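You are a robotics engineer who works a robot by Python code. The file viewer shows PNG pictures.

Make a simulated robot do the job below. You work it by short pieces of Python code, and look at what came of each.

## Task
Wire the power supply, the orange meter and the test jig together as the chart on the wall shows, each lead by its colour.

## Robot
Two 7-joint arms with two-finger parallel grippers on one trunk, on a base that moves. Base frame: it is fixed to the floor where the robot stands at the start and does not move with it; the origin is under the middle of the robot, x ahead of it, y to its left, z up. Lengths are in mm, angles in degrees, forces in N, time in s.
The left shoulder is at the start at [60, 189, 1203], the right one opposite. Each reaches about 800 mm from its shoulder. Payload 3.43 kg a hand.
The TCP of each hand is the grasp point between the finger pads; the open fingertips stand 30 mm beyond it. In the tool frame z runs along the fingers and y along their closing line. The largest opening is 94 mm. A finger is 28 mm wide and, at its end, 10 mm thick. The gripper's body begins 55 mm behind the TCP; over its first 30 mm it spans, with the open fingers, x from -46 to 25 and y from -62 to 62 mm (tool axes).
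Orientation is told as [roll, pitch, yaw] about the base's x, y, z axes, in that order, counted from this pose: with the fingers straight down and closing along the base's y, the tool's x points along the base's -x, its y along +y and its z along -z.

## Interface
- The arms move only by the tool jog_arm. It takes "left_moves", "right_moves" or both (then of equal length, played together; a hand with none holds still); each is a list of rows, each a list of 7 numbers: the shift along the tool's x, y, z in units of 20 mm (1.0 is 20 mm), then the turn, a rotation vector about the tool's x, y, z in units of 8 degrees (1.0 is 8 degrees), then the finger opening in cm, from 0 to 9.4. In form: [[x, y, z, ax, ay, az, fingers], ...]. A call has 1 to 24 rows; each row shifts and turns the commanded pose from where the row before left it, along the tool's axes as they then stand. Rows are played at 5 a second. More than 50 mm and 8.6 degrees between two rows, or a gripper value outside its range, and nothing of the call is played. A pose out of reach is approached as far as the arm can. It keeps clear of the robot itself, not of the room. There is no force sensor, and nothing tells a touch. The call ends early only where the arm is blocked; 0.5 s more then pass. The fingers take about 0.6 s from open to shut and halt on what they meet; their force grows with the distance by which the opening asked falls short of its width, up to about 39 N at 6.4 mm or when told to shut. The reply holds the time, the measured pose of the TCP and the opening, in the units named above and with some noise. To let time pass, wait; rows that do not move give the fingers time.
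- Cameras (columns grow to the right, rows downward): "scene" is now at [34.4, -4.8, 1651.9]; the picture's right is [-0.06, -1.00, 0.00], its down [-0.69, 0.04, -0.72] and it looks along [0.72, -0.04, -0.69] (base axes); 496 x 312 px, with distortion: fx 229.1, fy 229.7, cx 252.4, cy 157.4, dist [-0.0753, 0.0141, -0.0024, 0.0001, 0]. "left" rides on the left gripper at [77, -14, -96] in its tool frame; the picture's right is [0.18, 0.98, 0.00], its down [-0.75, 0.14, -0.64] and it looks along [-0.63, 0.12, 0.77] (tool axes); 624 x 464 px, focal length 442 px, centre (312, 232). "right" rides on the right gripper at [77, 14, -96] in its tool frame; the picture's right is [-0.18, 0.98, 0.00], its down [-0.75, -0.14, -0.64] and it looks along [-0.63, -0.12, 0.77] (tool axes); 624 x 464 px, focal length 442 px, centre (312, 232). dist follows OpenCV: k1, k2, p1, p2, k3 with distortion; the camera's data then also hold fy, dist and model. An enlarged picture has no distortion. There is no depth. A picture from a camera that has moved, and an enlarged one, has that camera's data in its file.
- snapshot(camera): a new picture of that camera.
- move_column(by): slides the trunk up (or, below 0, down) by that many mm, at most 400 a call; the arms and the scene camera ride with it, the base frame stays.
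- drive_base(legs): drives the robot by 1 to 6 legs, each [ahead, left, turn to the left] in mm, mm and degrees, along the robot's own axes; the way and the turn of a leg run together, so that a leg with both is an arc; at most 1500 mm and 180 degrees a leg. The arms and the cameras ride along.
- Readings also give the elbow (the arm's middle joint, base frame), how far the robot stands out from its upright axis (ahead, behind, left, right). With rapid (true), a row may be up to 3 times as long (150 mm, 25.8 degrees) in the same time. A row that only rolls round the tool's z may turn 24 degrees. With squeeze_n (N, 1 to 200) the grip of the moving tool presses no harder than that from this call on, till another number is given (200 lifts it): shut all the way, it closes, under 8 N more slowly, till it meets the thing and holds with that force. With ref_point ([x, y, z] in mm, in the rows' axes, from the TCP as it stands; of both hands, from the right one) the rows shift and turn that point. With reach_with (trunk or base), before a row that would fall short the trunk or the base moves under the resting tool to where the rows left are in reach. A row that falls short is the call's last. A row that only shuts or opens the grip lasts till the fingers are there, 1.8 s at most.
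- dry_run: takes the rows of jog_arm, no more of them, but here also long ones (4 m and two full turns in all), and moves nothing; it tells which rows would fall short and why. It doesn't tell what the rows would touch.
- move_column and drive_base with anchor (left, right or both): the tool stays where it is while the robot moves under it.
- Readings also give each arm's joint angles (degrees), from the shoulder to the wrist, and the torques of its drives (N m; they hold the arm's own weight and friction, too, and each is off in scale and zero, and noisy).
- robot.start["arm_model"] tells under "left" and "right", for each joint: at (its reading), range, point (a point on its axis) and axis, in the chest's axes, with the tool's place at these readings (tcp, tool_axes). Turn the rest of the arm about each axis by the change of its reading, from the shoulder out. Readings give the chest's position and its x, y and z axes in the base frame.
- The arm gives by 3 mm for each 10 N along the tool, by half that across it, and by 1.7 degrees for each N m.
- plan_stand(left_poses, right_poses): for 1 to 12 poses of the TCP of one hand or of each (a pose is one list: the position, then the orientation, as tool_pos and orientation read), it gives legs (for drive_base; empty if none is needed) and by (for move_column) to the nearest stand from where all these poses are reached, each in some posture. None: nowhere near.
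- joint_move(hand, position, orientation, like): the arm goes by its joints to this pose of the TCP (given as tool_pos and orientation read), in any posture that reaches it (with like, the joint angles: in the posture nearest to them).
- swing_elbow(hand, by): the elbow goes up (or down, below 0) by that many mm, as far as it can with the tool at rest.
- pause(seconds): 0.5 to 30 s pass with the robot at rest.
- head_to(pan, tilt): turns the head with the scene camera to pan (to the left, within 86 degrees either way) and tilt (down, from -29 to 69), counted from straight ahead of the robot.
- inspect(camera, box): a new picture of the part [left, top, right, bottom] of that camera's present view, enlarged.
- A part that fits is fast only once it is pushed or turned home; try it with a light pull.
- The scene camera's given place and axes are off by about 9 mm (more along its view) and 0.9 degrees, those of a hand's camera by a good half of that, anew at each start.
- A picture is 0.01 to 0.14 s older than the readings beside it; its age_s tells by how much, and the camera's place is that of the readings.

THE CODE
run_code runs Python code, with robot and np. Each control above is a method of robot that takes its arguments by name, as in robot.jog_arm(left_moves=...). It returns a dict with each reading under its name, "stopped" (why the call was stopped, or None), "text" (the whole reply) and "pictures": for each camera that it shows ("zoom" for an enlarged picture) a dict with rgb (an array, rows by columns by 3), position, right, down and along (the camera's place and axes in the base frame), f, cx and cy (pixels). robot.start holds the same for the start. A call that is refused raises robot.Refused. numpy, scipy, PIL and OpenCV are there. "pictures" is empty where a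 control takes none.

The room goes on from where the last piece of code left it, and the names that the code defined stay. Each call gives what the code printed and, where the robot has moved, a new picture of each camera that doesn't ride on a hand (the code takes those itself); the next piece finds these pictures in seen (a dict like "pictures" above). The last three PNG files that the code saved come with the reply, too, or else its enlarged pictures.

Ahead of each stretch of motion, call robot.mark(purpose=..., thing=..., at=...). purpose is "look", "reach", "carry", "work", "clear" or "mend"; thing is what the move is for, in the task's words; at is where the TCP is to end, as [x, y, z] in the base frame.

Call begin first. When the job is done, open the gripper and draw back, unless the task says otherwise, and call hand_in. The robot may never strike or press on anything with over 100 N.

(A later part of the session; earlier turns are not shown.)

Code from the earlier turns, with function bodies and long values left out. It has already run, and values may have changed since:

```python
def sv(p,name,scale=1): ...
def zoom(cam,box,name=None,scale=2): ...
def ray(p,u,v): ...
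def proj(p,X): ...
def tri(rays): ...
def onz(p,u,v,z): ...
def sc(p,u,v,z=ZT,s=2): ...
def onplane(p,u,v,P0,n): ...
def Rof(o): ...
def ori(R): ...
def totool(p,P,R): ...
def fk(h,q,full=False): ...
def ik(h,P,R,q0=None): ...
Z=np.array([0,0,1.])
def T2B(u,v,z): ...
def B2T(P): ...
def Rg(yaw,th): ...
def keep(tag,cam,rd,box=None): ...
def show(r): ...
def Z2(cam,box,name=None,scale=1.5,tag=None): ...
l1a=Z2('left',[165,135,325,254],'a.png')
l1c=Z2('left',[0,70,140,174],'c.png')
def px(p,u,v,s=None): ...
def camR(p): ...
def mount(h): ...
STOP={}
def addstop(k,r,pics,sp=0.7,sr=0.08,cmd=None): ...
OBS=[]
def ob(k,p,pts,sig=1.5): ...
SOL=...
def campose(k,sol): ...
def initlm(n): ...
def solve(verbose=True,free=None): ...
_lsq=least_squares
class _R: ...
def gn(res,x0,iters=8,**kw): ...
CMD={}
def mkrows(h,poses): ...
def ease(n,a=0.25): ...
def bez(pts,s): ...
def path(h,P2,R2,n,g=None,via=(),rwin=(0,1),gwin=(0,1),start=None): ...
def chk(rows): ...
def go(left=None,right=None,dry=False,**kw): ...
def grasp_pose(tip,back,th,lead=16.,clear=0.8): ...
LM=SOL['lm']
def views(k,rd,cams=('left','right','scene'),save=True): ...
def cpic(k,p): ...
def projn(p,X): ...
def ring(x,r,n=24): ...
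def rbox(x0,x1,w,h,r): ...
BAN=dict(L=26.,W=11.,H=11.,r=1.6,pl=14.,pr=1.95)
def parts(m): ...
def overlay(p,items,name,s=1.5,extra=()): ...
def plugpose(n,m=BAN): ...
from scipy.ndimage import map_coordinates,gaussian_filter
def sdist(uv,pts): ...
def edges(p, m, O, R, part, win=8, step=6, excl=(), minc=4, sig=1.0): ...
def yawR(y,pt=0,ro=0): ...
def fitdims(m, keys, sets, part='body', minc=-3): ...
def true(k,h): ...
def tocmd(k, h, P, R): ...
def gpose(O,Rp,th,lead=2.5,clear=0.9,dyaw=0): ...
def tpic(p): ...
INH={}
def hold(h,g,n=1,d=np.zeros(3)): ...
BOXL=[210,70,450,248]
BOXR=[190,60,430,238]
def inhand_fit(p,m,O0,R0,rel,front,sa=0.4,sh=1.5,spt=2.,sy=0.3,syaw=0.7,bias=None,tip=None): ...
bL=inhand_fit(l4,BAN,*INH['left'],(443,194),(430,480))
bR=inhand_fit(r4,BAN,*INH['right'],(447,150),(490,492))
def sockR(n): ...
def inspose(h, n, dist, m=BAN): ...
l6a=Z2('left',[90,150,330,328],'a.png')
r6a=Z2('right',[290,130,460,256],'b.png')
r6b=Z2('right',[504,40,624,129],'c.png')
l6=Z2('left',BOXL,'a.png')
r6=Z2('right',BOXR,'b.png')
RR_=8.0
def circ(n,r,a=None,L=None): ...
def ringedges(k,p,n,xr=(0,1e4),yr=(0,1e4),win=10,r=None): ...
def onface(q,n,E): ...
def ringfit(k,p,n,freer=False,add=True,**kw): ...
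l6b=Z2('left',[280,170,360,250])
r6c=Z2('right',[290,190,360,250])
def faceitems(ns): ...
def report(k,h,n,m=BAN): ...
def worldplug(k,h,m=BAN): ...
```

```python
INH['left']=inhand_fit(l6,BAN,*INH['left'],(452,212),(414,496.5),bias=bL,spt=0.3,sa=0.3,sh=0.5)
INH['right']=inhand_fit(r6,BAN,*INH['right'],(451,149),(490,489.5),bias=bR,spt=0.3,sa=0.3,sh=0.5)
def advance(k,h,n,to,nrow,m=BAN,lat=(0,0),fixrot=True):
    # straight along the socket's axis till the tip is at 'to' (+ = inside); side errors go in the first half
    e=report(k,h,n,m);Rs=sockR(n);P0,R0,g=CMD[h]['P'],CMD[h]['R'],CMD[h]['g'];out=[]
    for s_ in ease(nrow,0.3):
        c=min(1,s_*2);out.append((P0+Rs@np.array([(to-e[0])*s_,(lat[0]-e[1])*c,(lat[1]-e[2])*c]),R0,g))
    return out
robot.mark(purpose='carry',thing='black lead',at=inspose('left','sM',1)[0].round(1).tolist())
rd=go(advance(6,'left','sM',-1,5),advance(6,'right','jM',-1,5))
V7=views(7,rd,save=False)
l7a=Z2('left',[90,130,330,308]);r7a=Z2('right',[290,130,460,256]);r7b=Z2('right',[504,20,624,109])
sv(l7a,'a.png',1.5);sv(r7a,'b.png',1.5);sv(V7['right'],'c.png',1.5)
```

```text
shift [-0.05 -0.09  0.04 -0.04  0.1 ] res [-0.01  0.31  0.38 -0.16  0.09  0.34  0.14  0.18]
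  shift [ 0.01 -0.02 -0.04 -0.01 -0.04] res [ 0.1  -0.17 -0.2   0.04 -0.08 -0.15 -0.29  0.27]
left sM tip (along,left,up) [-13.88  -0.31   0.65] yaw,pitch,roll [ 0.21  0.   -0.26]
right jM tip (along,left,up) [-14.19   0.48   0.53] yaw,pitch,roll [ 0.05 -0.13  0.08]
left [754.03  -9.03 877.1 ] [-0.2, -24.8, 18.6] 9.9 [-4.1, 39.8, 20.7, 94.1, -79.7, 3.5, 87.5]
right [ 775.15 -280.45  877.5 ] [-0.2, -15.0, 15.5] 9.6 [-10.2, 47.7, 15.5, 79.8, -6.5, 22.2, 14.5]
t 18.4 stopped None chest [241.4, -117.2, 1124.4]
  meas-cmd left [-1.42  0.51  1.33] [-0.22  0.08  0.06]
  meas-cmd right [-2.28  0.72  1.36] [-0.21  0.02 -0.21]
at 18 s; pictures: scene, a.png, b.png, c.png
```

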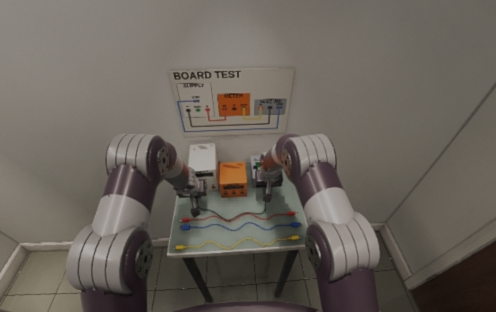

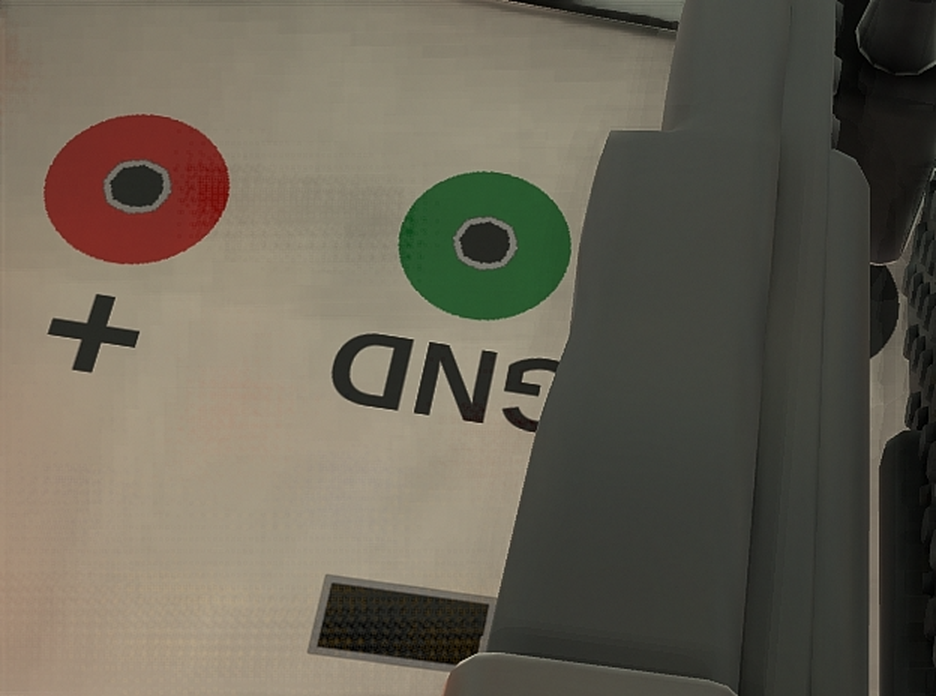

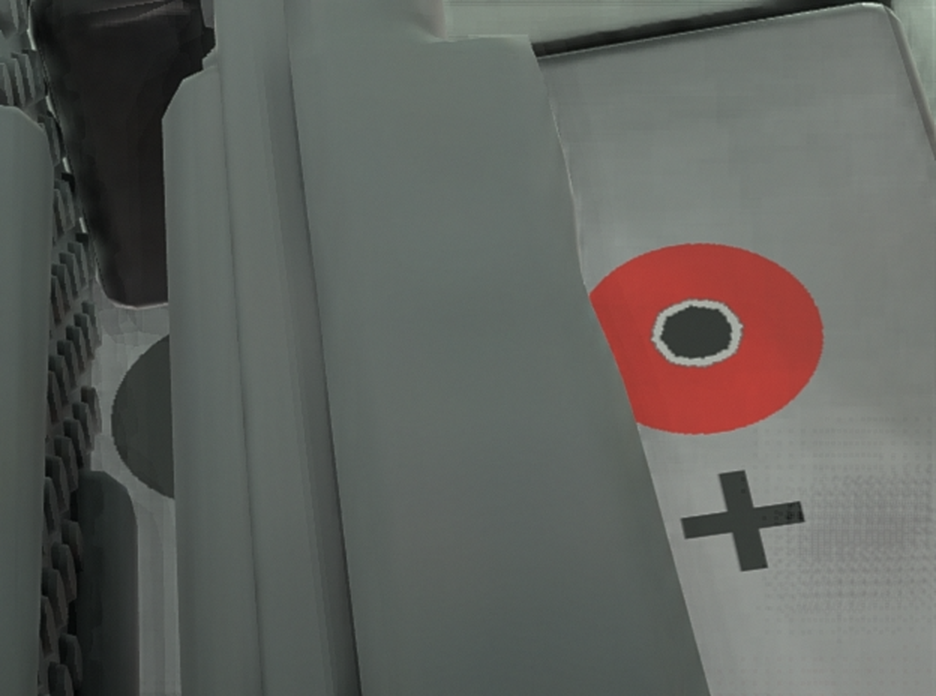

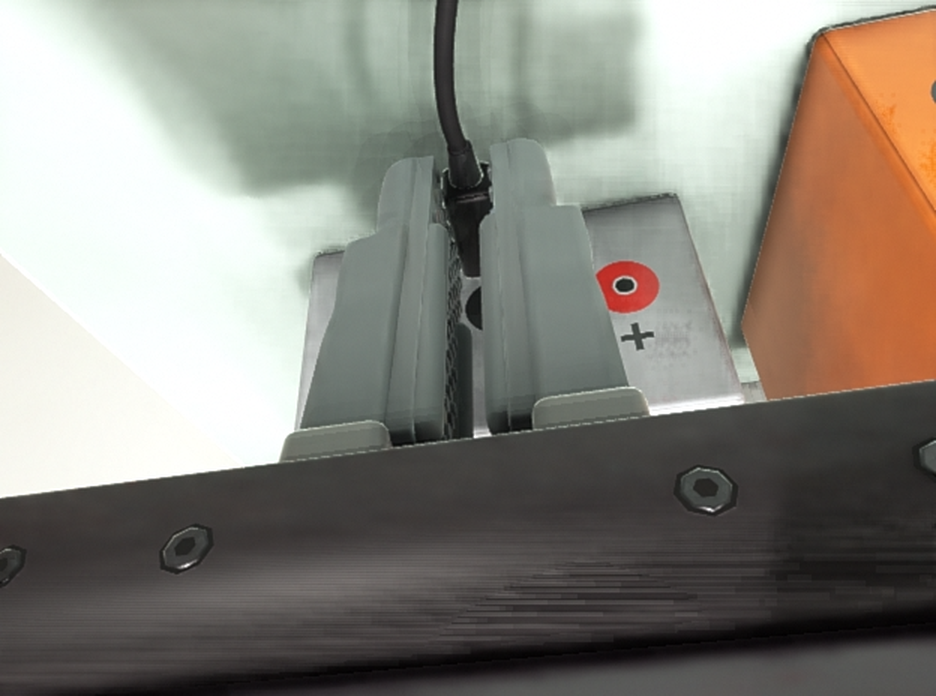

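```python
ringfit(7,l7a,'sP',win=12);ringfit(7,l7a,'sG',xr=(0,560),win=12);ringfit(7,r7a,'jP',xr=(645,1000),win=16)
s=solve(False)
ringfit(7,r7a,'jM',xr=(100,166),win=6);ringfit(7,l7a,'sM',xr=(873,905),yr=(272,400),win=4)
s=solve(['sM','jM'])
report(7,'left','sM');report(7,'right','jM')
print(rd['left_joint torques'],rd['right_joint torques'])
```

```text
sP n 120 / 120 off [ 0.01 -0.47] sd [0.05 0.05] px [137.74 187.91]
sG n 99 / 99 off [-0.02 -0.41] sd [0.06 0.05] px [485.86 244.42]
jP n 67 / 74 off [ 0.86 -0.75] sd [0.07 0.06] px [699.11 336.26]
jM n 39 / 39 off [0.11 0.06] sd [0.1  0.07] px [226.16 408.2 ]
sM n 24 / 24 off [-0.08  0.08] sd [0.11 0.1 ] px [817.91 298.56]
cost 93.68206930654102 260
left [-5.65 -0.25  4.78  0.14  0.12 -0.42] [0.41 0.38 0.57 0.16 0.14 0.09]
right [-7.96 -2.92 -0.19 -0.66  0.23 -0.02] [0.41 0.39 0.57 0.15 0.14 0.11]
scene [  8.61  -5.46 -12.03  -1.43   0.3   -0.91] [3.28 3.34 1.45 0.21 0.19 0.09]
fin [13.88  0.85 29.59] zt [820.06  29.9    5.5    4.34] [0.62 0.64 0.28 0.36]
jM [ 815.09 -280.17  849.97] [0.55 0.34 0.6 ]
sM [797.53  -6.34 849.98] [0.48 0.39 0.6 ]
left sM tip (along,left,up) [-1.24  0.11 -0.11] yaw,pitch,roll [ 0.18 -0.06 -0.22]
right jM tip (along,left,up) [-1.57 -0.11 -0.9 ] yaw,pitch,roll [-0.2  -0.12  0.13]
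[0.28, -13.16, -8.3, -3.25, -0.01, 0.01, -0.08] [-0.59, -12.08, -8.17, -2.96, 0.0, -0.17, -0.04]
at 18 s; pictures: none, as the robot has not moved
```

```python
def enter(k,h,n,to,m=BAN,nrow=3):
    e=report(k,h,n,m);Rs=sockR(n);P0,R0,g=CMD[h]['P'],CMD[h]['R'],CMD[h]['g']
    fr=[0.05]+list(np.linspace(0,1,nrow+1)[1:])
    return [(P0+Rs@np.array([(to-e[0])*s_,-e[1],-e[2]]),R0,g) for s_ in fr]
robot.mark(purpose='work',thing='black lead',at=inspose('left','sM',-14)[0].round(1).tolist())
rd=go(enter(7,'left','sM',4),enter(7,'right','jM',4))
V8=views(8,rd,save=False)
l8a=Z2('left',[70,130,330,323],'a.png');r8a=Z2('right',[290,115,470,249],'b.png')
print(rd['left_joint torques'],rd['right_joint torques'])
```

```text
left sM tip (along,left,up) [-1.24  0.11 -0.11] yaw,pitch,roll [ 0.18 -0.06 -0.22]
right jM tip (along,left,up) [-1.57 -0.11 -0.9 ] yaw,pitch,roll [-0.2  -0.12  0.13]
left [759.27  -8.71 877.9 ] [-0.3, -24.8, 18.5] 9.9 [-3.9, 43.2, 15.0, 96.3, -77.9, 3.3, 85.5]
right [ 781.38 -280.28  878.9 ] [-0.1, -14.7, 15.6] 9.6 [-10.1, 48.9, 14.7, 78.1, -5.9, 23.8, 13.7]
t 19.7 stopped None chest [241.1, -117.6, 1124.4]
  meas-cmd left [-1.42  0.56  2.03] [-0.3   0.05 -0.08]
  meas-cmd right [-1.61  0.61  1.86] [-0.2   0.34 -0.08]
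[2.17, -13.68, -8.22, -3.78, -0.04, 0.47, 0.01] [0.49, -13.79, -9.74, -4.22, -0.18, -0.78, 0.01]
at 20 s; pictures: scene, a.png, b.png
```

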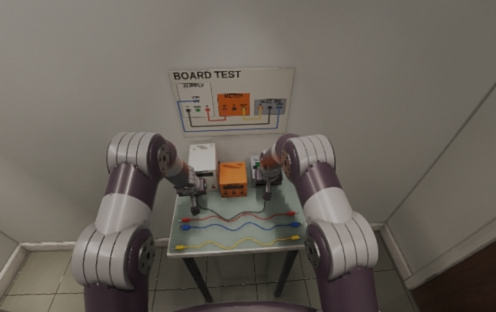

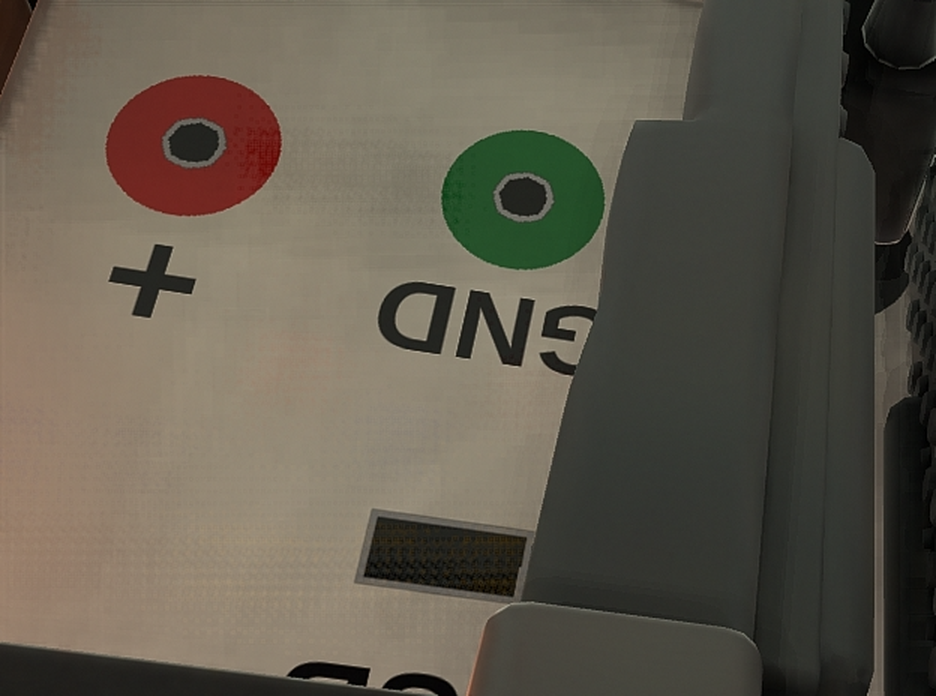

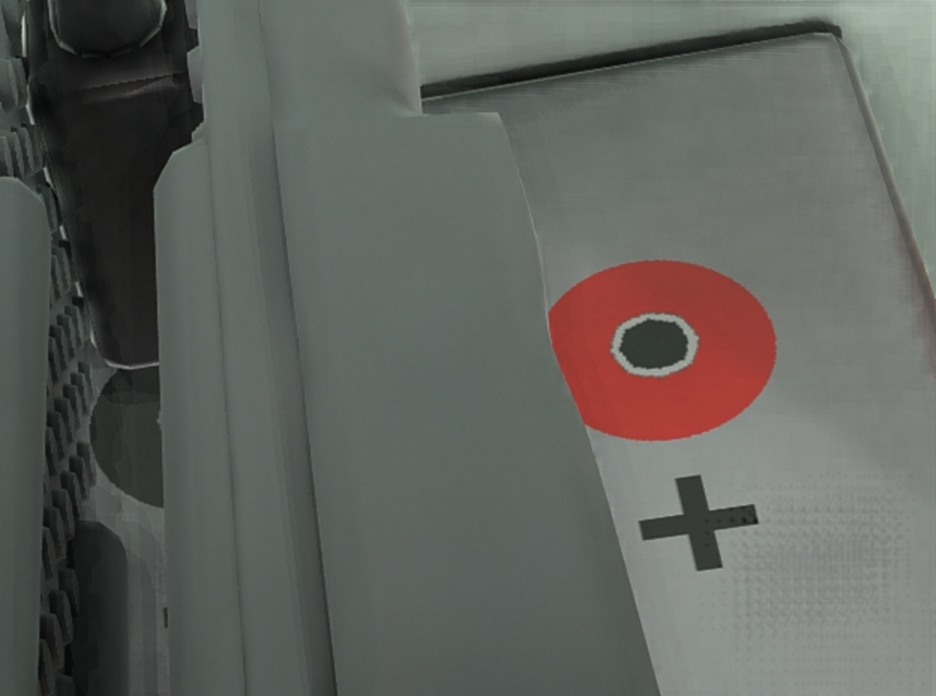

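```python
TQREF={'left':np.array([0.28,-13.16,-8.3,-3.25,-0.01,0.01,-0.08]),'right':np.array([-0.59,-12.08,-8.17,-2.96,0.0,-0.17,-0.04])}
def jac(h,q,pt):
    P,R=fk(h,q);X=P+R@pt;J=[]
    for i in range(7):
        qq=np.array(q,float);qq[i]+=0.01;P2,R2=fk(h,qq);J.append((P2+R2@pt-X)/np.radians(0.01)/1000)
    return np.array(J)
def force(h,r,ref=None):
    ref=TQREF[h] if ref is None else ref
    J=jac(h,r[h+'_joint angles'],INH[h][0]);w=1/np.array([.5,.6,.5,.4,.1,.1,.08]);dt=np.array(r[h+'_joint torques'])-ref
    F=np.linalg.lstsq(J*w[:,None],dt*w,rcond=None)[0];print(h,'push (fwd,left,up) N',F,'res',dt-J@F);return F
force('left',rd);force('right',rd)
def local(k,h,pics_ns,verbose=False):
    pass
ringfit(8,l8a,'sP',win=12);ringfit(8,l8a,'sG',xr=(0,590),win=12);ringfit(8,r8a,'jP',xr=(600,1000),win=16)
s=solve(False)
report(8,'left','sM');report(8,'right','jM')
```

```text
left push (fwd,left,up) N [ 1.63  2.38 -0.54] res [ 0.61 -0.4   0.43 -0.02 -0.04 -0.06  0.06]
right push (fwd,left,up) N [ 2.55 -1.52  1.76] res [ 0.04 -0.13  0.03  0.15  0.01 -0.02  0.02]
sP n 120 / 120 off [0.26 0.65] sd [0.05 0.05] px [194.65 144.3 ]
sG n 95 / 95 off [0.16 0.66] sd [0.06 0.05] px [524.16 198.54]
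jP n 75 / 75 off [0.5  0.92] sd [0.07 0.05] px [655.61 347.97]
left sM tip (along,left,up) [ 3.87 -0.31  0.11] yaw,pitch,roll [ 0.02 -0.03 -0.33]
right jM tip (along,left,up) [ 3.56  0.23 -0.87] yaw,pitch,roll [-0.05 -0.5   0.19]
at 20 s; pictures: none, as the robot has not moved
```

```python
def shove(h,n,d,nrow=4):
    Rs=sockR(n);P0,R0,g=CMD[h]['P'],CMD[h]['R'],CMD[h]['g'];return [(P0+Rs@np.array(d,float)*s_,R0,g) for s_ in ease(nrow,0.25)]
robot.mark(purpose='work',thing='black lead',at=inspose('left','sM',-14)[0].round(1).tolist())
rd=go(shove('left','sM',[11.5,-0.3,0]),shove('right','jM',[11.5,0.2,-0.4]))
V9=views(9,rd,save=False)
l9a=Z2('left',[60,110,330,311],'a.png');r9a=Z2('right',[290,100,480,241],'b.png');s9=Z2('scene',[172,150,302,232],'c.png',2)
force('left',rd);force('right',rd)
```

```text
left [766.38  -8.77 878.8 ] [-0.1, -24.7, 18.7] 9.9 [-4.0, 51.6, 0.5, 102.2, -70.4, 3.6, 78.1]
right [ 790.2  -281.71  877.6 ] [-0.2, -14.6, 15.7] 9.6 [-9.9, 51.3, 13.4, 75.0, -5.2, 26.1, 12.8]
t 21.0 stopped None chest [238.8, -118.0, 1125.1]
  meas-cmd left [-5.81 -0.03  2.93] [-0.16  0.2   0.21]
  meas-cmd right [-4.28 -1.33  0.96] [-0.32  0.41 -0.01]
left push (fwd,left,up) N [ 7.73 -0.35 -3.6 ] res [ 0.52 -0.38  0.4   0.04 -0.03 -0.05  0.06]
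right push (fwd,left,up) N [ 7.05 -0.97  0.27] res [-0.42 -0.74  0.35  0.65 -0.1  -0.07  0.06]
at 21 s; pictures: scene, a.png, b.png, c.png
```

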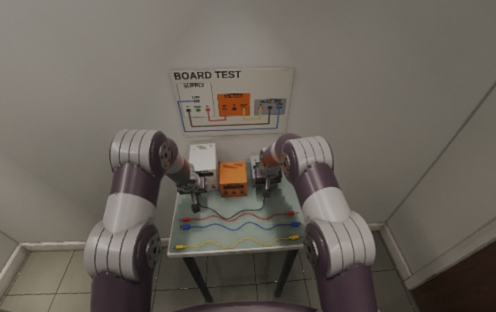

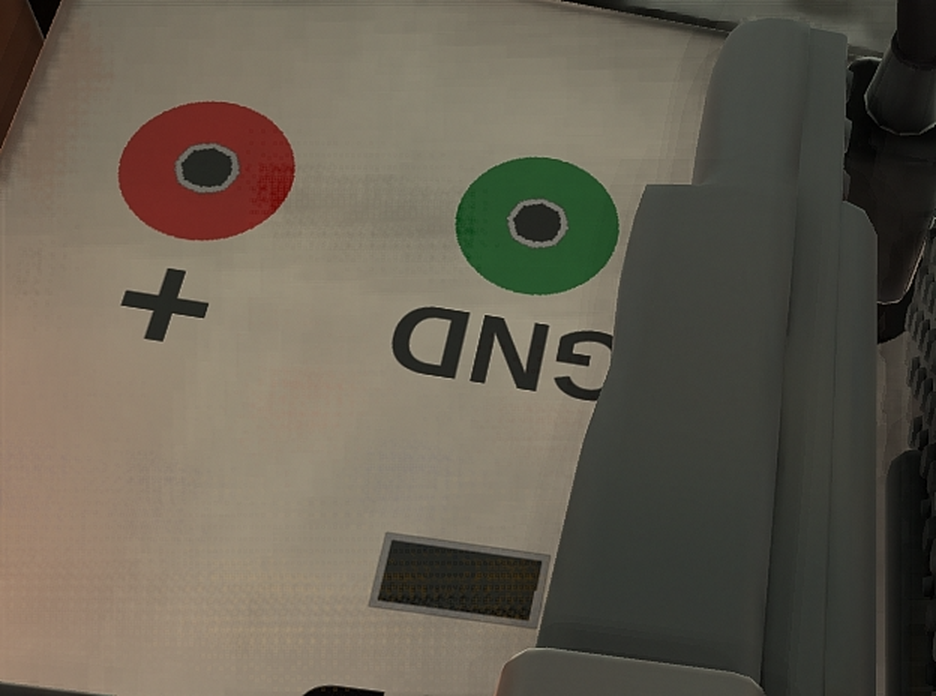

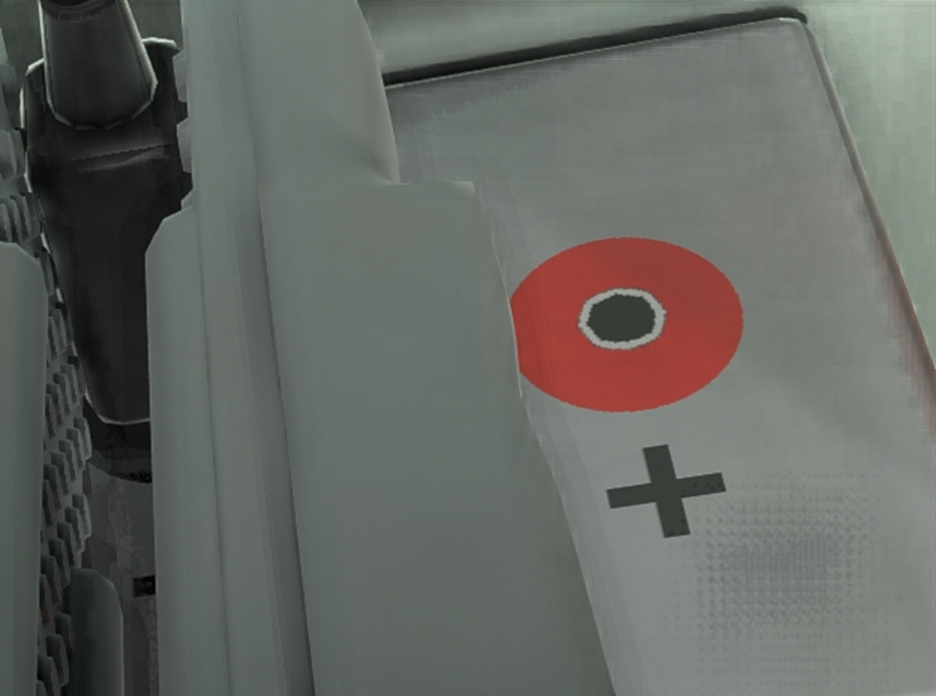

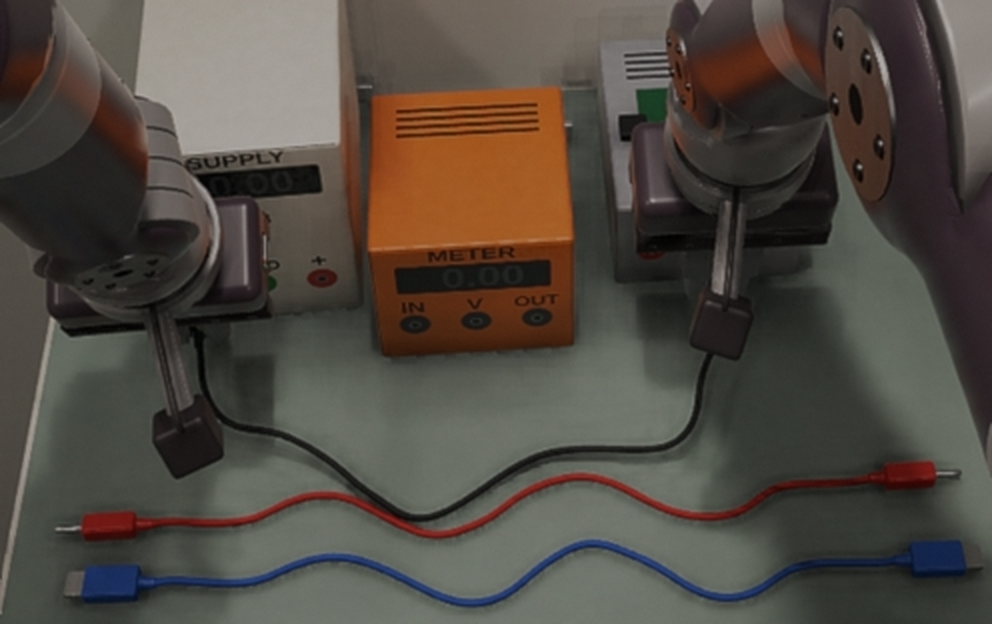

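```python
ringfit(9,l9a,'sP',win=12);ringfit(9,l9a,'sG',xr=(0,605),win=12);ringfit(9,r9a,'jP',xr=(540,1000),win=16)
s=solve(False)
report(9,'left','sM');report(9,'right','jM')
l9=Z2('left',BOXL);r9=Z2('right',BOXR)
overlay(cpic(9,l9),[worldplug(9,'left')],'a.png',extra=faceitems(['sM','sG']));overlay(cpic(9,r9),[worldplug(9,'right')],'b.png',extra=faceitems(['jM','jP']))
```

```text
sP n 120 / 120 off [ 0.26 -0.1 ] sd [0.05 0.05] px [207.56 169.46]
sG n 97 / 97 off [ 0.38 -0.05] sd [0.06 0.05] px [537.91 224.66]
jP n 91 / 92 off [-0.54 -0.54] sd [0.06 0.05] px [623.13 322.19]
left sM tip (along,left,up) [10.22 -0.22  0.46] yaw,pitch,roll [ 0.3  -0.16 -0.1 ]
right jM tip (along,left,up) [12.72  0.24 -1.15] yaw,pitch,roll [-0.09 -0.54  0.11]
at 21 s; pictures: a.png, b.png
```

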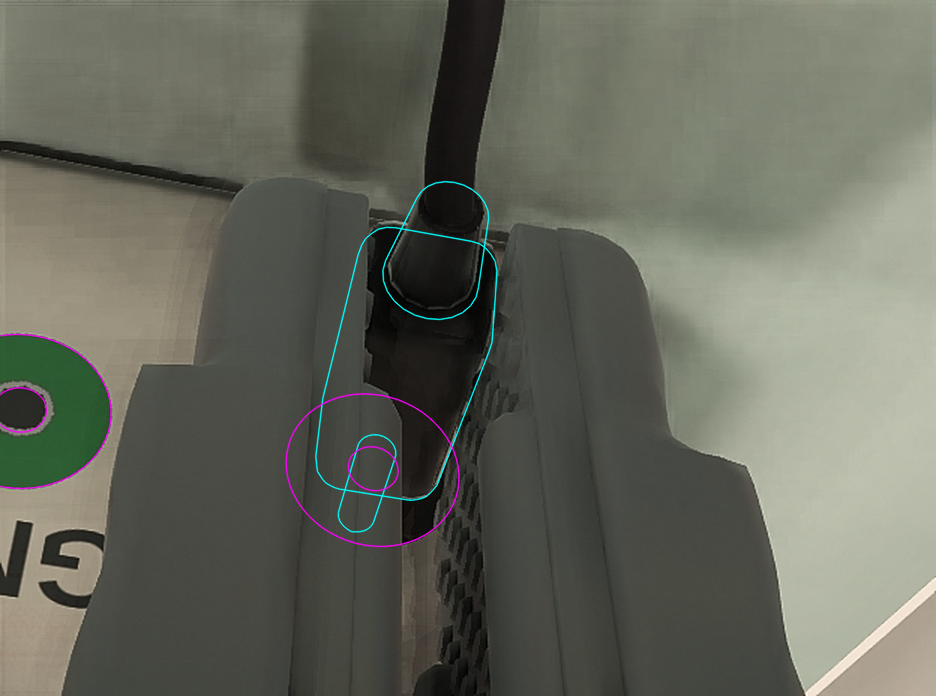

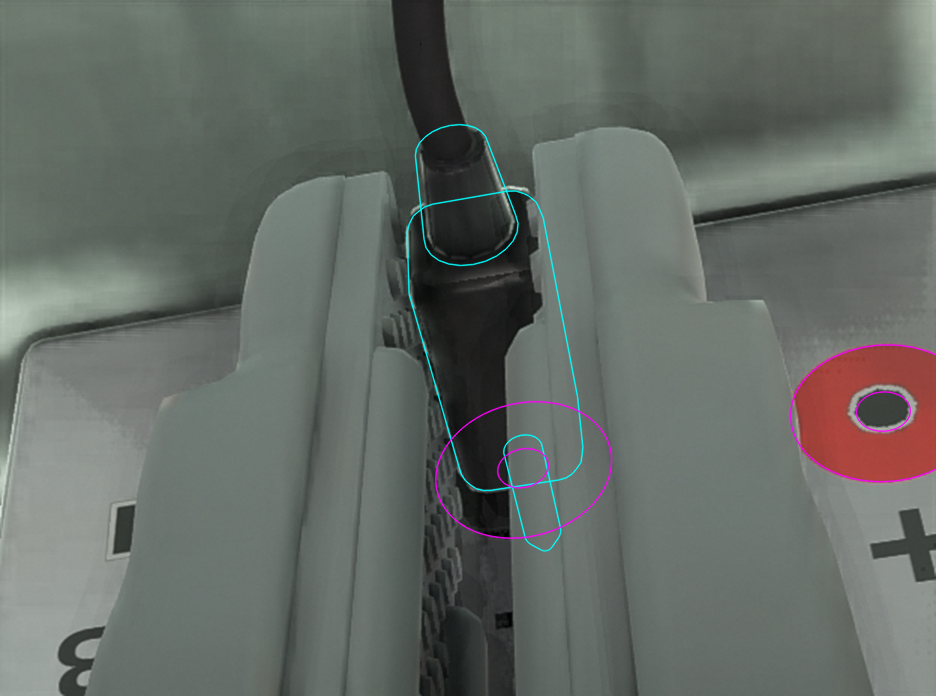

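```python
rd=go(shove('left','sM',[6,0,0.2],3),shove('right','jM',[6,0,0],3))
V10=views(10,rd,save=False)
l10a=Z2('left',[60,110,330,311]);r10a=Z2('right',[290,100,480,241])
force('left',rd);force('right',rd)
ringfit(10,l10a,'sP',win=12);ringfit(10,l10a,'sG',xr=(0,605),win=12);ringfit(10,r10a,'jP',xr=(540,1000),win=16)
s=solve(False)
report(10,'left','sM');report(10,'right','jM')
l10=Z2('left',BOXL);r10=Z2('right',BOXR)
overlay(cpic(10,l10),[worldplug(10,'left')],'a.png',extra=faceitems(['sM','sG']));overlay(cpic(10,r10),[worldplug(10,'right')],'b.png',extra=faceitems(['jM','jP']))
```

```text
left [769.6   -9.07 877.8 ] [-0.1, -24.5, 18.4] 9.9 [-3.8, 55.8, -6.8, 104.9, -61.9, 3.7, 69.3]
right [ 792.39 -281.23  879.2 ] [-0.4, -14.2, 15.6] 9.6 [-9.9, 52.4, 12.7, 73.5, -5.0, 27.5, 12.5]
t 21.8 stopped None chest [237.2, -119.4, 1125.1]
  meas-cmd left [-8.57 -0.76  1.73] [-0.23  0.39 -0.09]
  meas-cmd right [-8.09 -1.02  2.56] [-0.61  0.74 -0.16]
left push (fwd,left,up) N [11.66  0.87 -3.96] res [ 0.87 -0.56  0.56  0.14  0.11 -0.09  0.01]
right push (fwd,left,up) N [12.29  0.52 -0.83] res [-0.09 -0.29 -0.12  0.59 -0.01 -0.05  0.06]
sP n 120 / 120 off [-0.17  0.05] sd [0.05 0.05] px [200.34 150.72]
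sG n 95 / 95 off [-0.14  0.08] sd [0.06 0.05] px [536.73 207.09]
jP n 92 / 92 off [-0.94  0.86] sd [0.07 0.05] px [623.67 297.61]
left sM tip (along,left,up) [13.5  -0.2   0.44] yaw,pitch,roll [ 0.15 -0.29 -0.13]
right jM tip (along,left,up) [14.69  0.13 -0.75] yaw,pitch,roll [-0.12 -1.   -0.03]
at 22 s; pictures: scene, a.png, b.png
```

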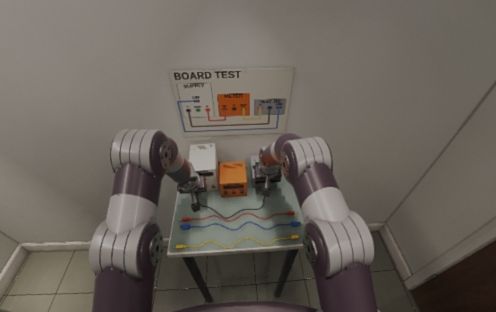

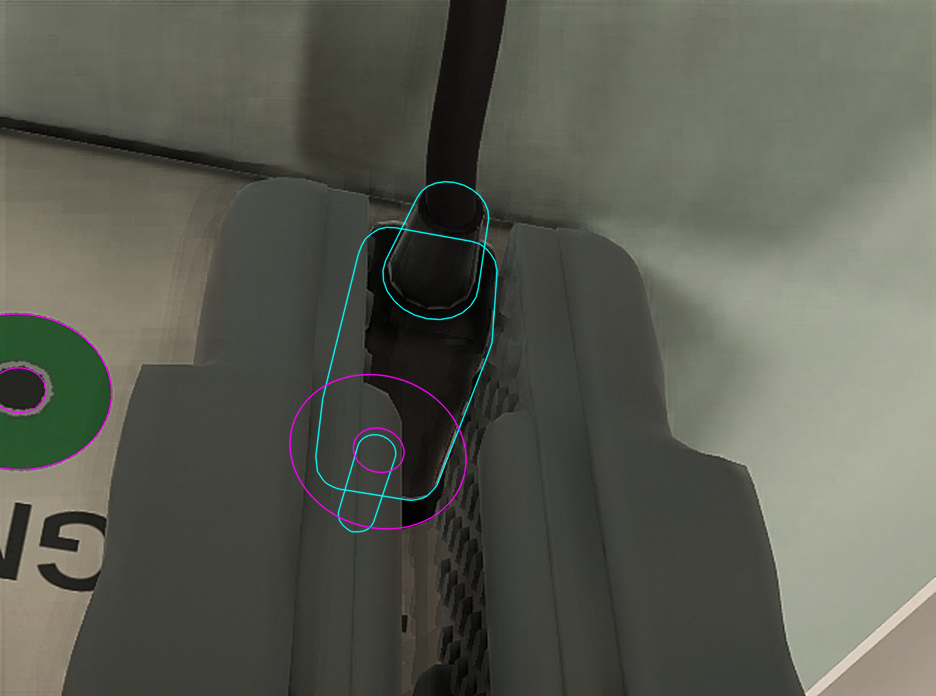

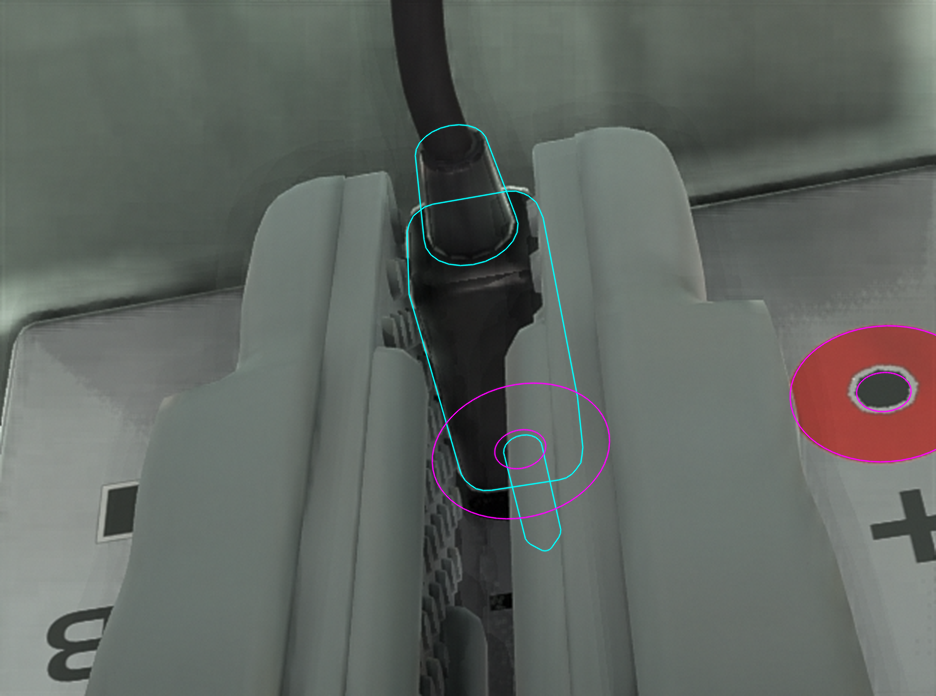

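```python
rd=go(shove('left','sM',[3,0,0.2],2),shove('right','jM',[3,0,0],2))
V11=views(11,rd,save=False)
l11a=Z2('left',[60,110,330,311]);r11a=Z2('right',[290,100,480,241])
force('left',rd);force('right',rd)
ringfit(11,l11a,'sP',win=12);ringfit(11,l11a,'sG',xr=(0,605),win=12);ringfit(11,r11a,'jP',xr=(540,1000),win=16)
def quick(k,h):
    # pose of one stop from its own observations, landmarks and mounts held
    key=(k,h);os_=[o for o in OBS if o['k']==key and o['n'][0]!='f'];st=STOP[key]
    def res(x):
        SOL['pose'][key]=x;C,Rc,_,_=campose(key,SOL);out=[x/np.array([st['sp']]*3+[st['sr']]*3)]
        for o in os_:
            d=Rc.T@(LM[o['n']]-C);out.append((d[:2]/d[2]-o['xy'])/np.hypot(o['sig'],0.08/d[2]))
        return np.concatenate(out)
    r=gn(res,np.zeros(6));SOL['pose'][key]=r.x;return r.fun
quick(11,'left');quick(11,'right')
report(11,'left','sM');report(11,'right','jM')
```

```text
left [769.73  -9.   877.9 ] [0.0, -24.5, 18.4] 9.9 [-3.8, 57.0, -8.6, 105.4, -57.2, 3.9, 64.5]
right [ 792.39 -280.41  877.5 ] [-0.2, -13.9, 15.7] 9.6 [-9.8, 53.0, 12.4, 72.8, -4.8, 28.3, 12.2]
t 22.5 stopped None chest [236.3, -119.4, 1124.3]
  meas-cmd left [-11.44  -0.91   1.63] [-0.14  0.42 -0.05]
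  meas-cmd right [-11.08  -0.27   0.86] [-0.51  1.08 -0.01]
left push (fwd,left,up) N [15.69  0.91 -4.31] res [ 1.04 -0.59  0.51  0.36  0.06 -0.12  0.07]
right push (fwd,left,up) N [16.01  0.28 -0.34] res [ 0.04 -0.31 -0.17  0.66  0.01 -0.05  0.04]
sP n 120 / 120 off [0.03 0.21] sd [0.05 0.05] px [199.89 152.07]
sG n 97 / 97 off [0.04 0.2 ] sd [0.06 0.05] px [536.51 207.59]
jP n 56 / 90 off [ 0.22 -1.59] sd [0.09 0.06] px [625.49 297.61]
left sM tip (along,left,up) [13.49 -0.2   0.43] yaw,pitch,roll [ 0.11 -0.33 -0.04]
right jM tip (along,left,up) [14.76  0.05 -0.94] yaw,pitch,roll [-0.04 -1.21  0.07]
at 22 s; pictures: scene, 149_zoom.png, 150_zoom.png
```

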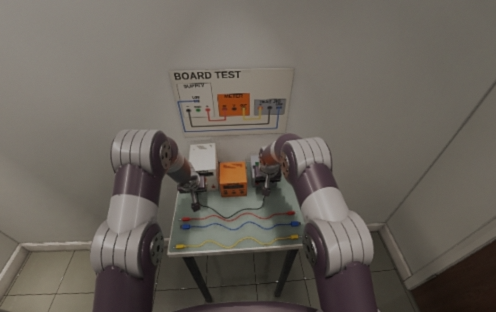

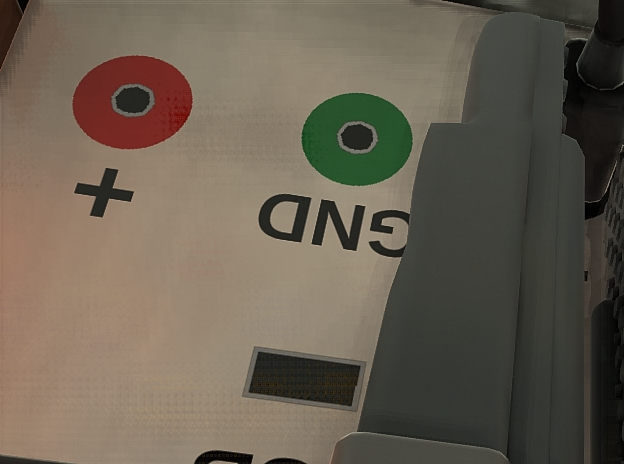

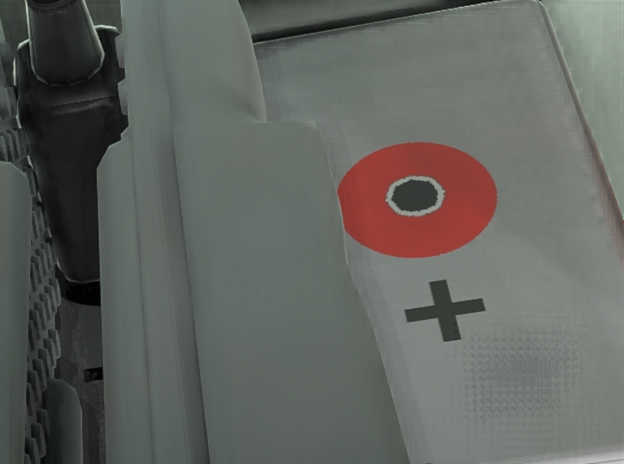

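```python
robot.mark(purpose='work',thing='black lead',at=inspose('left','sM',-14)[0].round(1).tolist())
rd=go(shove('left','sM',[-12.5,0,0],4),shove('right','jM',[-11.7,0,0],4))
V12=views(12,rd,save=False)
l12a=Z2('left',[60,110,330,311],'a.png');r12a=Z2('right',[290,100,480,241],'b.png')
force('left',rd);force('right',rd)
ringfit(12,l12a,'sP',win=12);ringfit(12,l12a,'sG',xr=(0,605),win=12);ringfit(12,r12a,'jP',xr=(540,1000),win=20)
quick(12,'left');quick(12,'right')
report(12,'left','sM');report(12,'right','jM')
```

```text
left [769.48  -9.14 877.6 ] [-0.1, -25.0, 18.6] 9.9 [-4.0, 48.4, 6.2, 99.4, -73.2, 3.7, 80.8]
right [ 793.26 -280.63  877.9 ] [-0.2, -15.1, 15.5] 9.6 [-10.0, 50.4, 13.9, 75.8, -5.9, 24.8, 13.6]
t 23.5 stopped None chest [242.7, -117.4, 1124.3]
  meas-cmd left [ 0.79 -0.15  1.33] [-0.07 -0.08  0.11]
  meas-cmd right [ 1.48 -0.18  1.26] [-0.18 -0.07 -0.21]
left push (fwd,left,up) N [-3.31 -3.31  3.06] res [ 0.03 -0.18  0.24 -0.06 -0.01 -0.01  0.06]
right push (fwd,left,up) N [-1.49  0.73  1.17] res [-0.08 -0.4   0.38  0.07 -0.01 -0.02  0.07]
sP n 120 / 120 off [-0.22 -0.14] sd [0.05 0.05] px [199.85 151.55]
sG n 96 / 96 off [-0.29 -0.18] sd [0.06 0.05] px [536.88 207.68]
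jP n 88 / 88 off [0.01 0.67] sd [0.06 0.05] px [623.44 298.55]
left sM tip (along,left,up) [13.76 -0.28  0.26] yaw,pitch,roll [ 0.25  0.11 -0.11]
right jM tip (along,left,up) [15.31  0.26 -1.2 ] yaw,pitch,roll [-0.21  0.03  0.07]
at 24 s; pictures: scene, a.png, b.png
```

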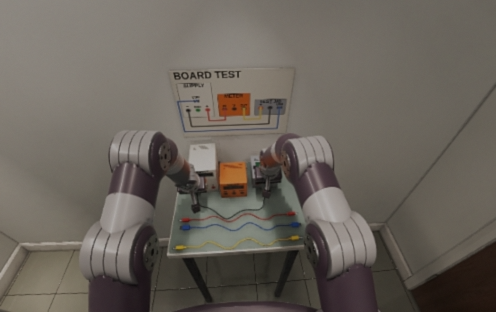

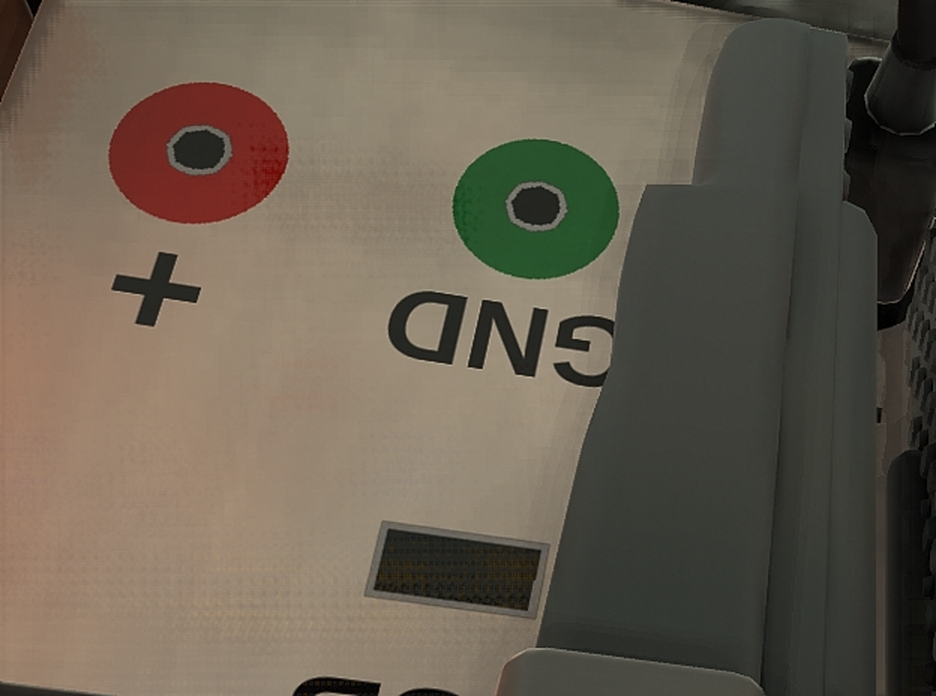

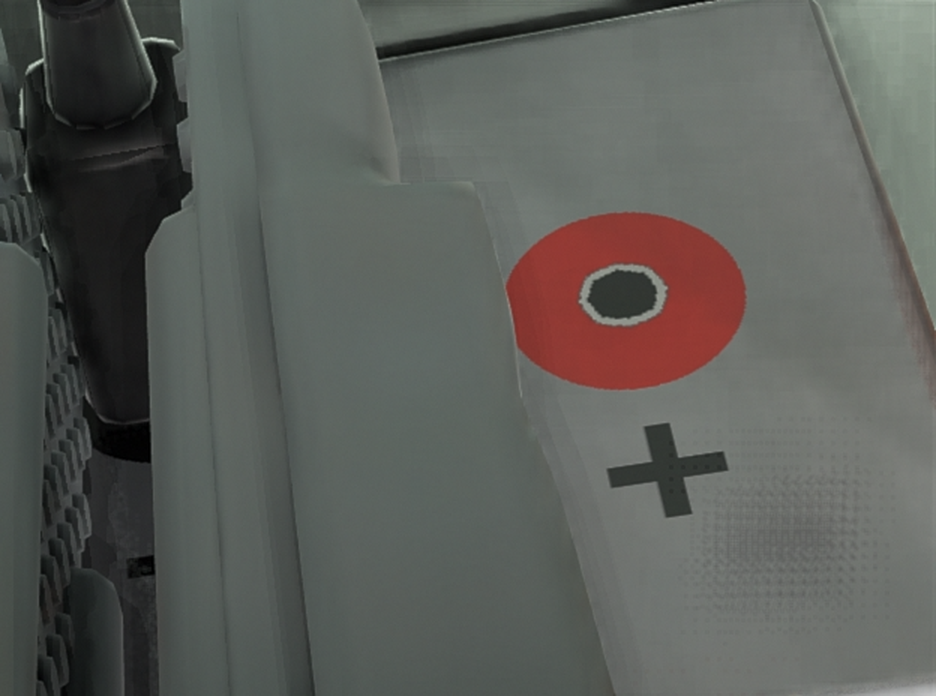

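```python
def release(h,n,g,end,R2=None,nrow=6,relax=1.5):
    Rs=sockR(n);P0=CMD[h]['P']+Rs[:,0]*relax;R0=CMD[h]['R']
    return [(P0,R0,g),(P0,R0,g)]+path(h,end,R0 if R2 is None else R2,nrow,via=[P0+Z*28-Rs[:,0]*8],start=(P0,R0,g),rwin=(0.35,1))
eL=T2B(722,-8,915);eR=T2B(748,-295,915)
robot.mark(purpose='clear',thing='black lead',at=eL.round(1).tolist())
rd=go(release('left','sM',2.0,eL),release('right','jM',2.0,eR))
V13=views(13,rd)
s13=Z2('scene',[172,150,302,232],'s.png',2)
```

```text
left [720.08  -8.63 917.9 ] [-0.2, -25.0, 18.6] 20.1 [-4.5, 28.7, 23.6, 102.2, -78.1, 3.8, 86.2]
right [ 746.38 -295.72  916.8 ] [-0.3, -15.1, 15.5] 20.0 [-9.0, 37.3, 17.5, 89.0, -6.2, 21.2, 13.2]
t 25.6 stopped None chest [241.9, -117.0, 1124.6]
  meas-cmd left [-1.92 -0.63  2.9 ] [-0.15 -0.11  0.06]
  meas-cmd right [-1.62 -0.72  1.8 ] [-0.27 -0.1  -0.24]
at 26 s; pictures: scene, l.png, r.png, s.png
```

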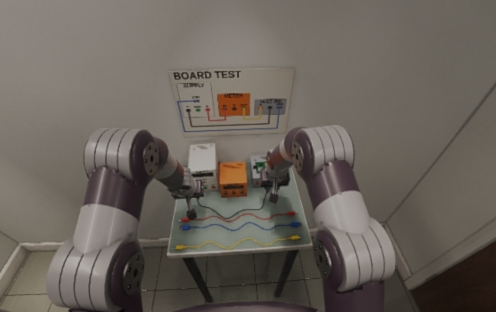

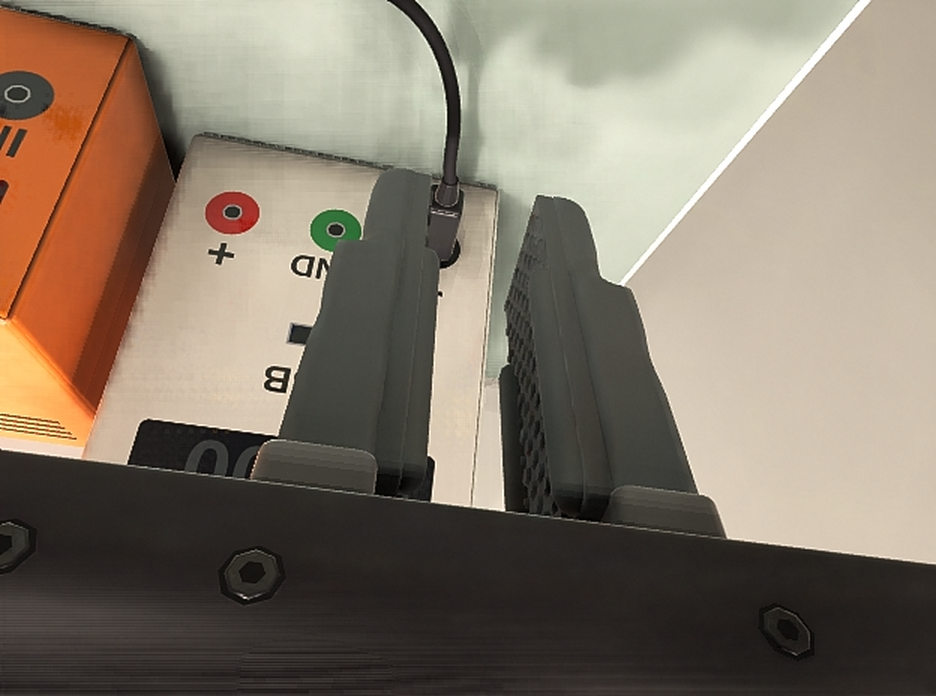

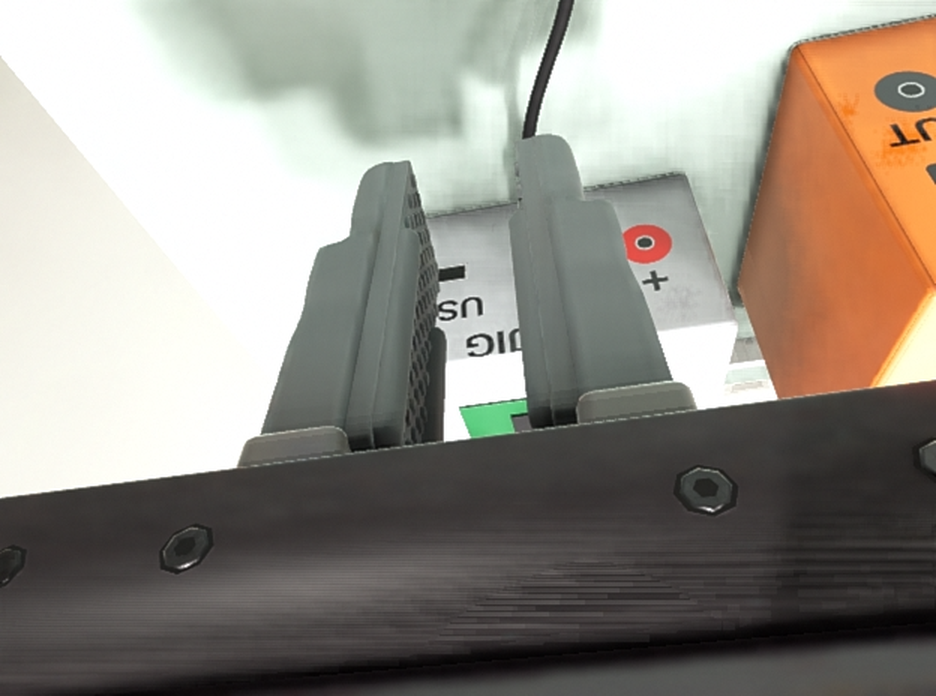

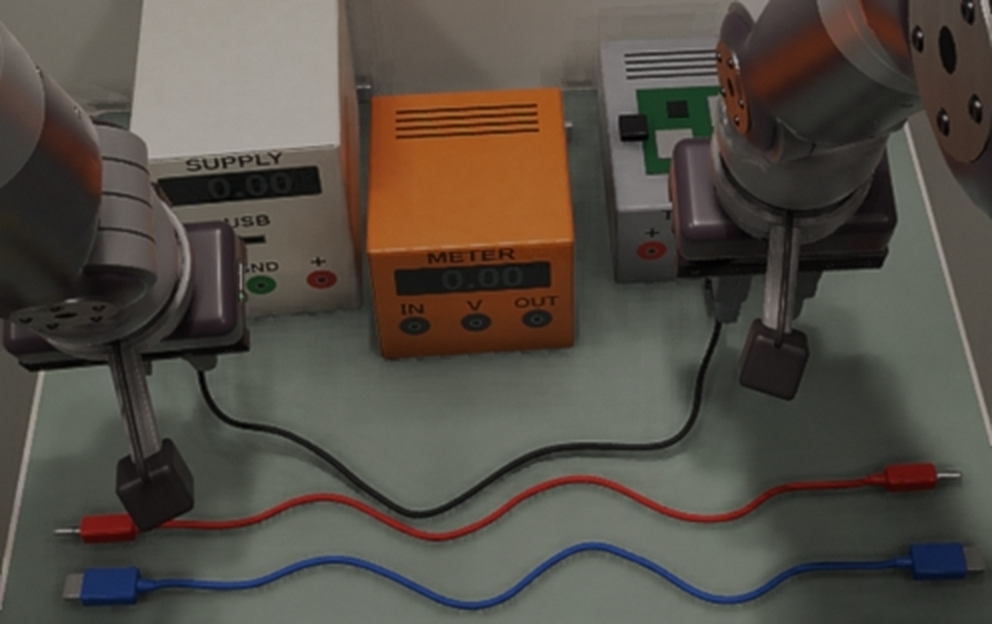

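```python
l13a=Z2('left',[0,30,240,208]);l13b=Z2('left',[260,110,340,190],'a.png')
r13a=Z2('right',[270,130,460,271],'b.png');r13b=Z2('right',[544,30,624,90])
ringfit(13,l13a,'sP',win=10);ringfit(13,l13a,'sG',xr=(0,870),win=10);ringfit(13,l13a,'mI',win=12)
ringfit(13,r13a,'jP',xr=(760,1000),win=14);ringfit(13,r13b,'mO',win=20)
for k,p,pts in((9,l9a,[(386,533),(550,555),(537,628),(369,606)]),(1,l1a,[(341,435),(476,448),(470,487),(331,474)])):
    print(onface(cpic(k,p),'sU',np.array(pts)/1.5))
print(onface(cpic(9,l9a),'sU',np.array([(392,540),(543,561),(531,620),(377,600)])/1.5))
```

```text
sP n 120 / 120 off [-0.43 -0.18] sd [0.05 0.05] px [604.69 436.96]
sG n 56 / 56 off [-0.42 -0.19] sd [0.09 0.06] px [873.43 483.26]
mI n 71 / 80 off [-0.25 -0.31] sd [0.07 0.06] px [ 48.7  131.04]
jP n 71 / 71 off [-0.   0.9] sd [0.08 0.06] px [788.11 160.31]
mO n 87 / 87 off [-0.6   0.68] sd [0.06 0.06] px [737.81 357.46]
[[-7.35 -3.14]
 [ 7.28 -3.23]
 [ 7.34  3.73]
 [-7.31  3.77]]
[[-7.31 -3.59]
 [ 7.32 -3.56]
 [ 7.48  3.34]
 [-7.29  3.34]]
[[-6.7  -2.57]
 [ 6.76 -2.57]
 [ 6.7   3.07]
 [-6.76  3.13]]
at 26 s; pictures: a.png, b.png
```

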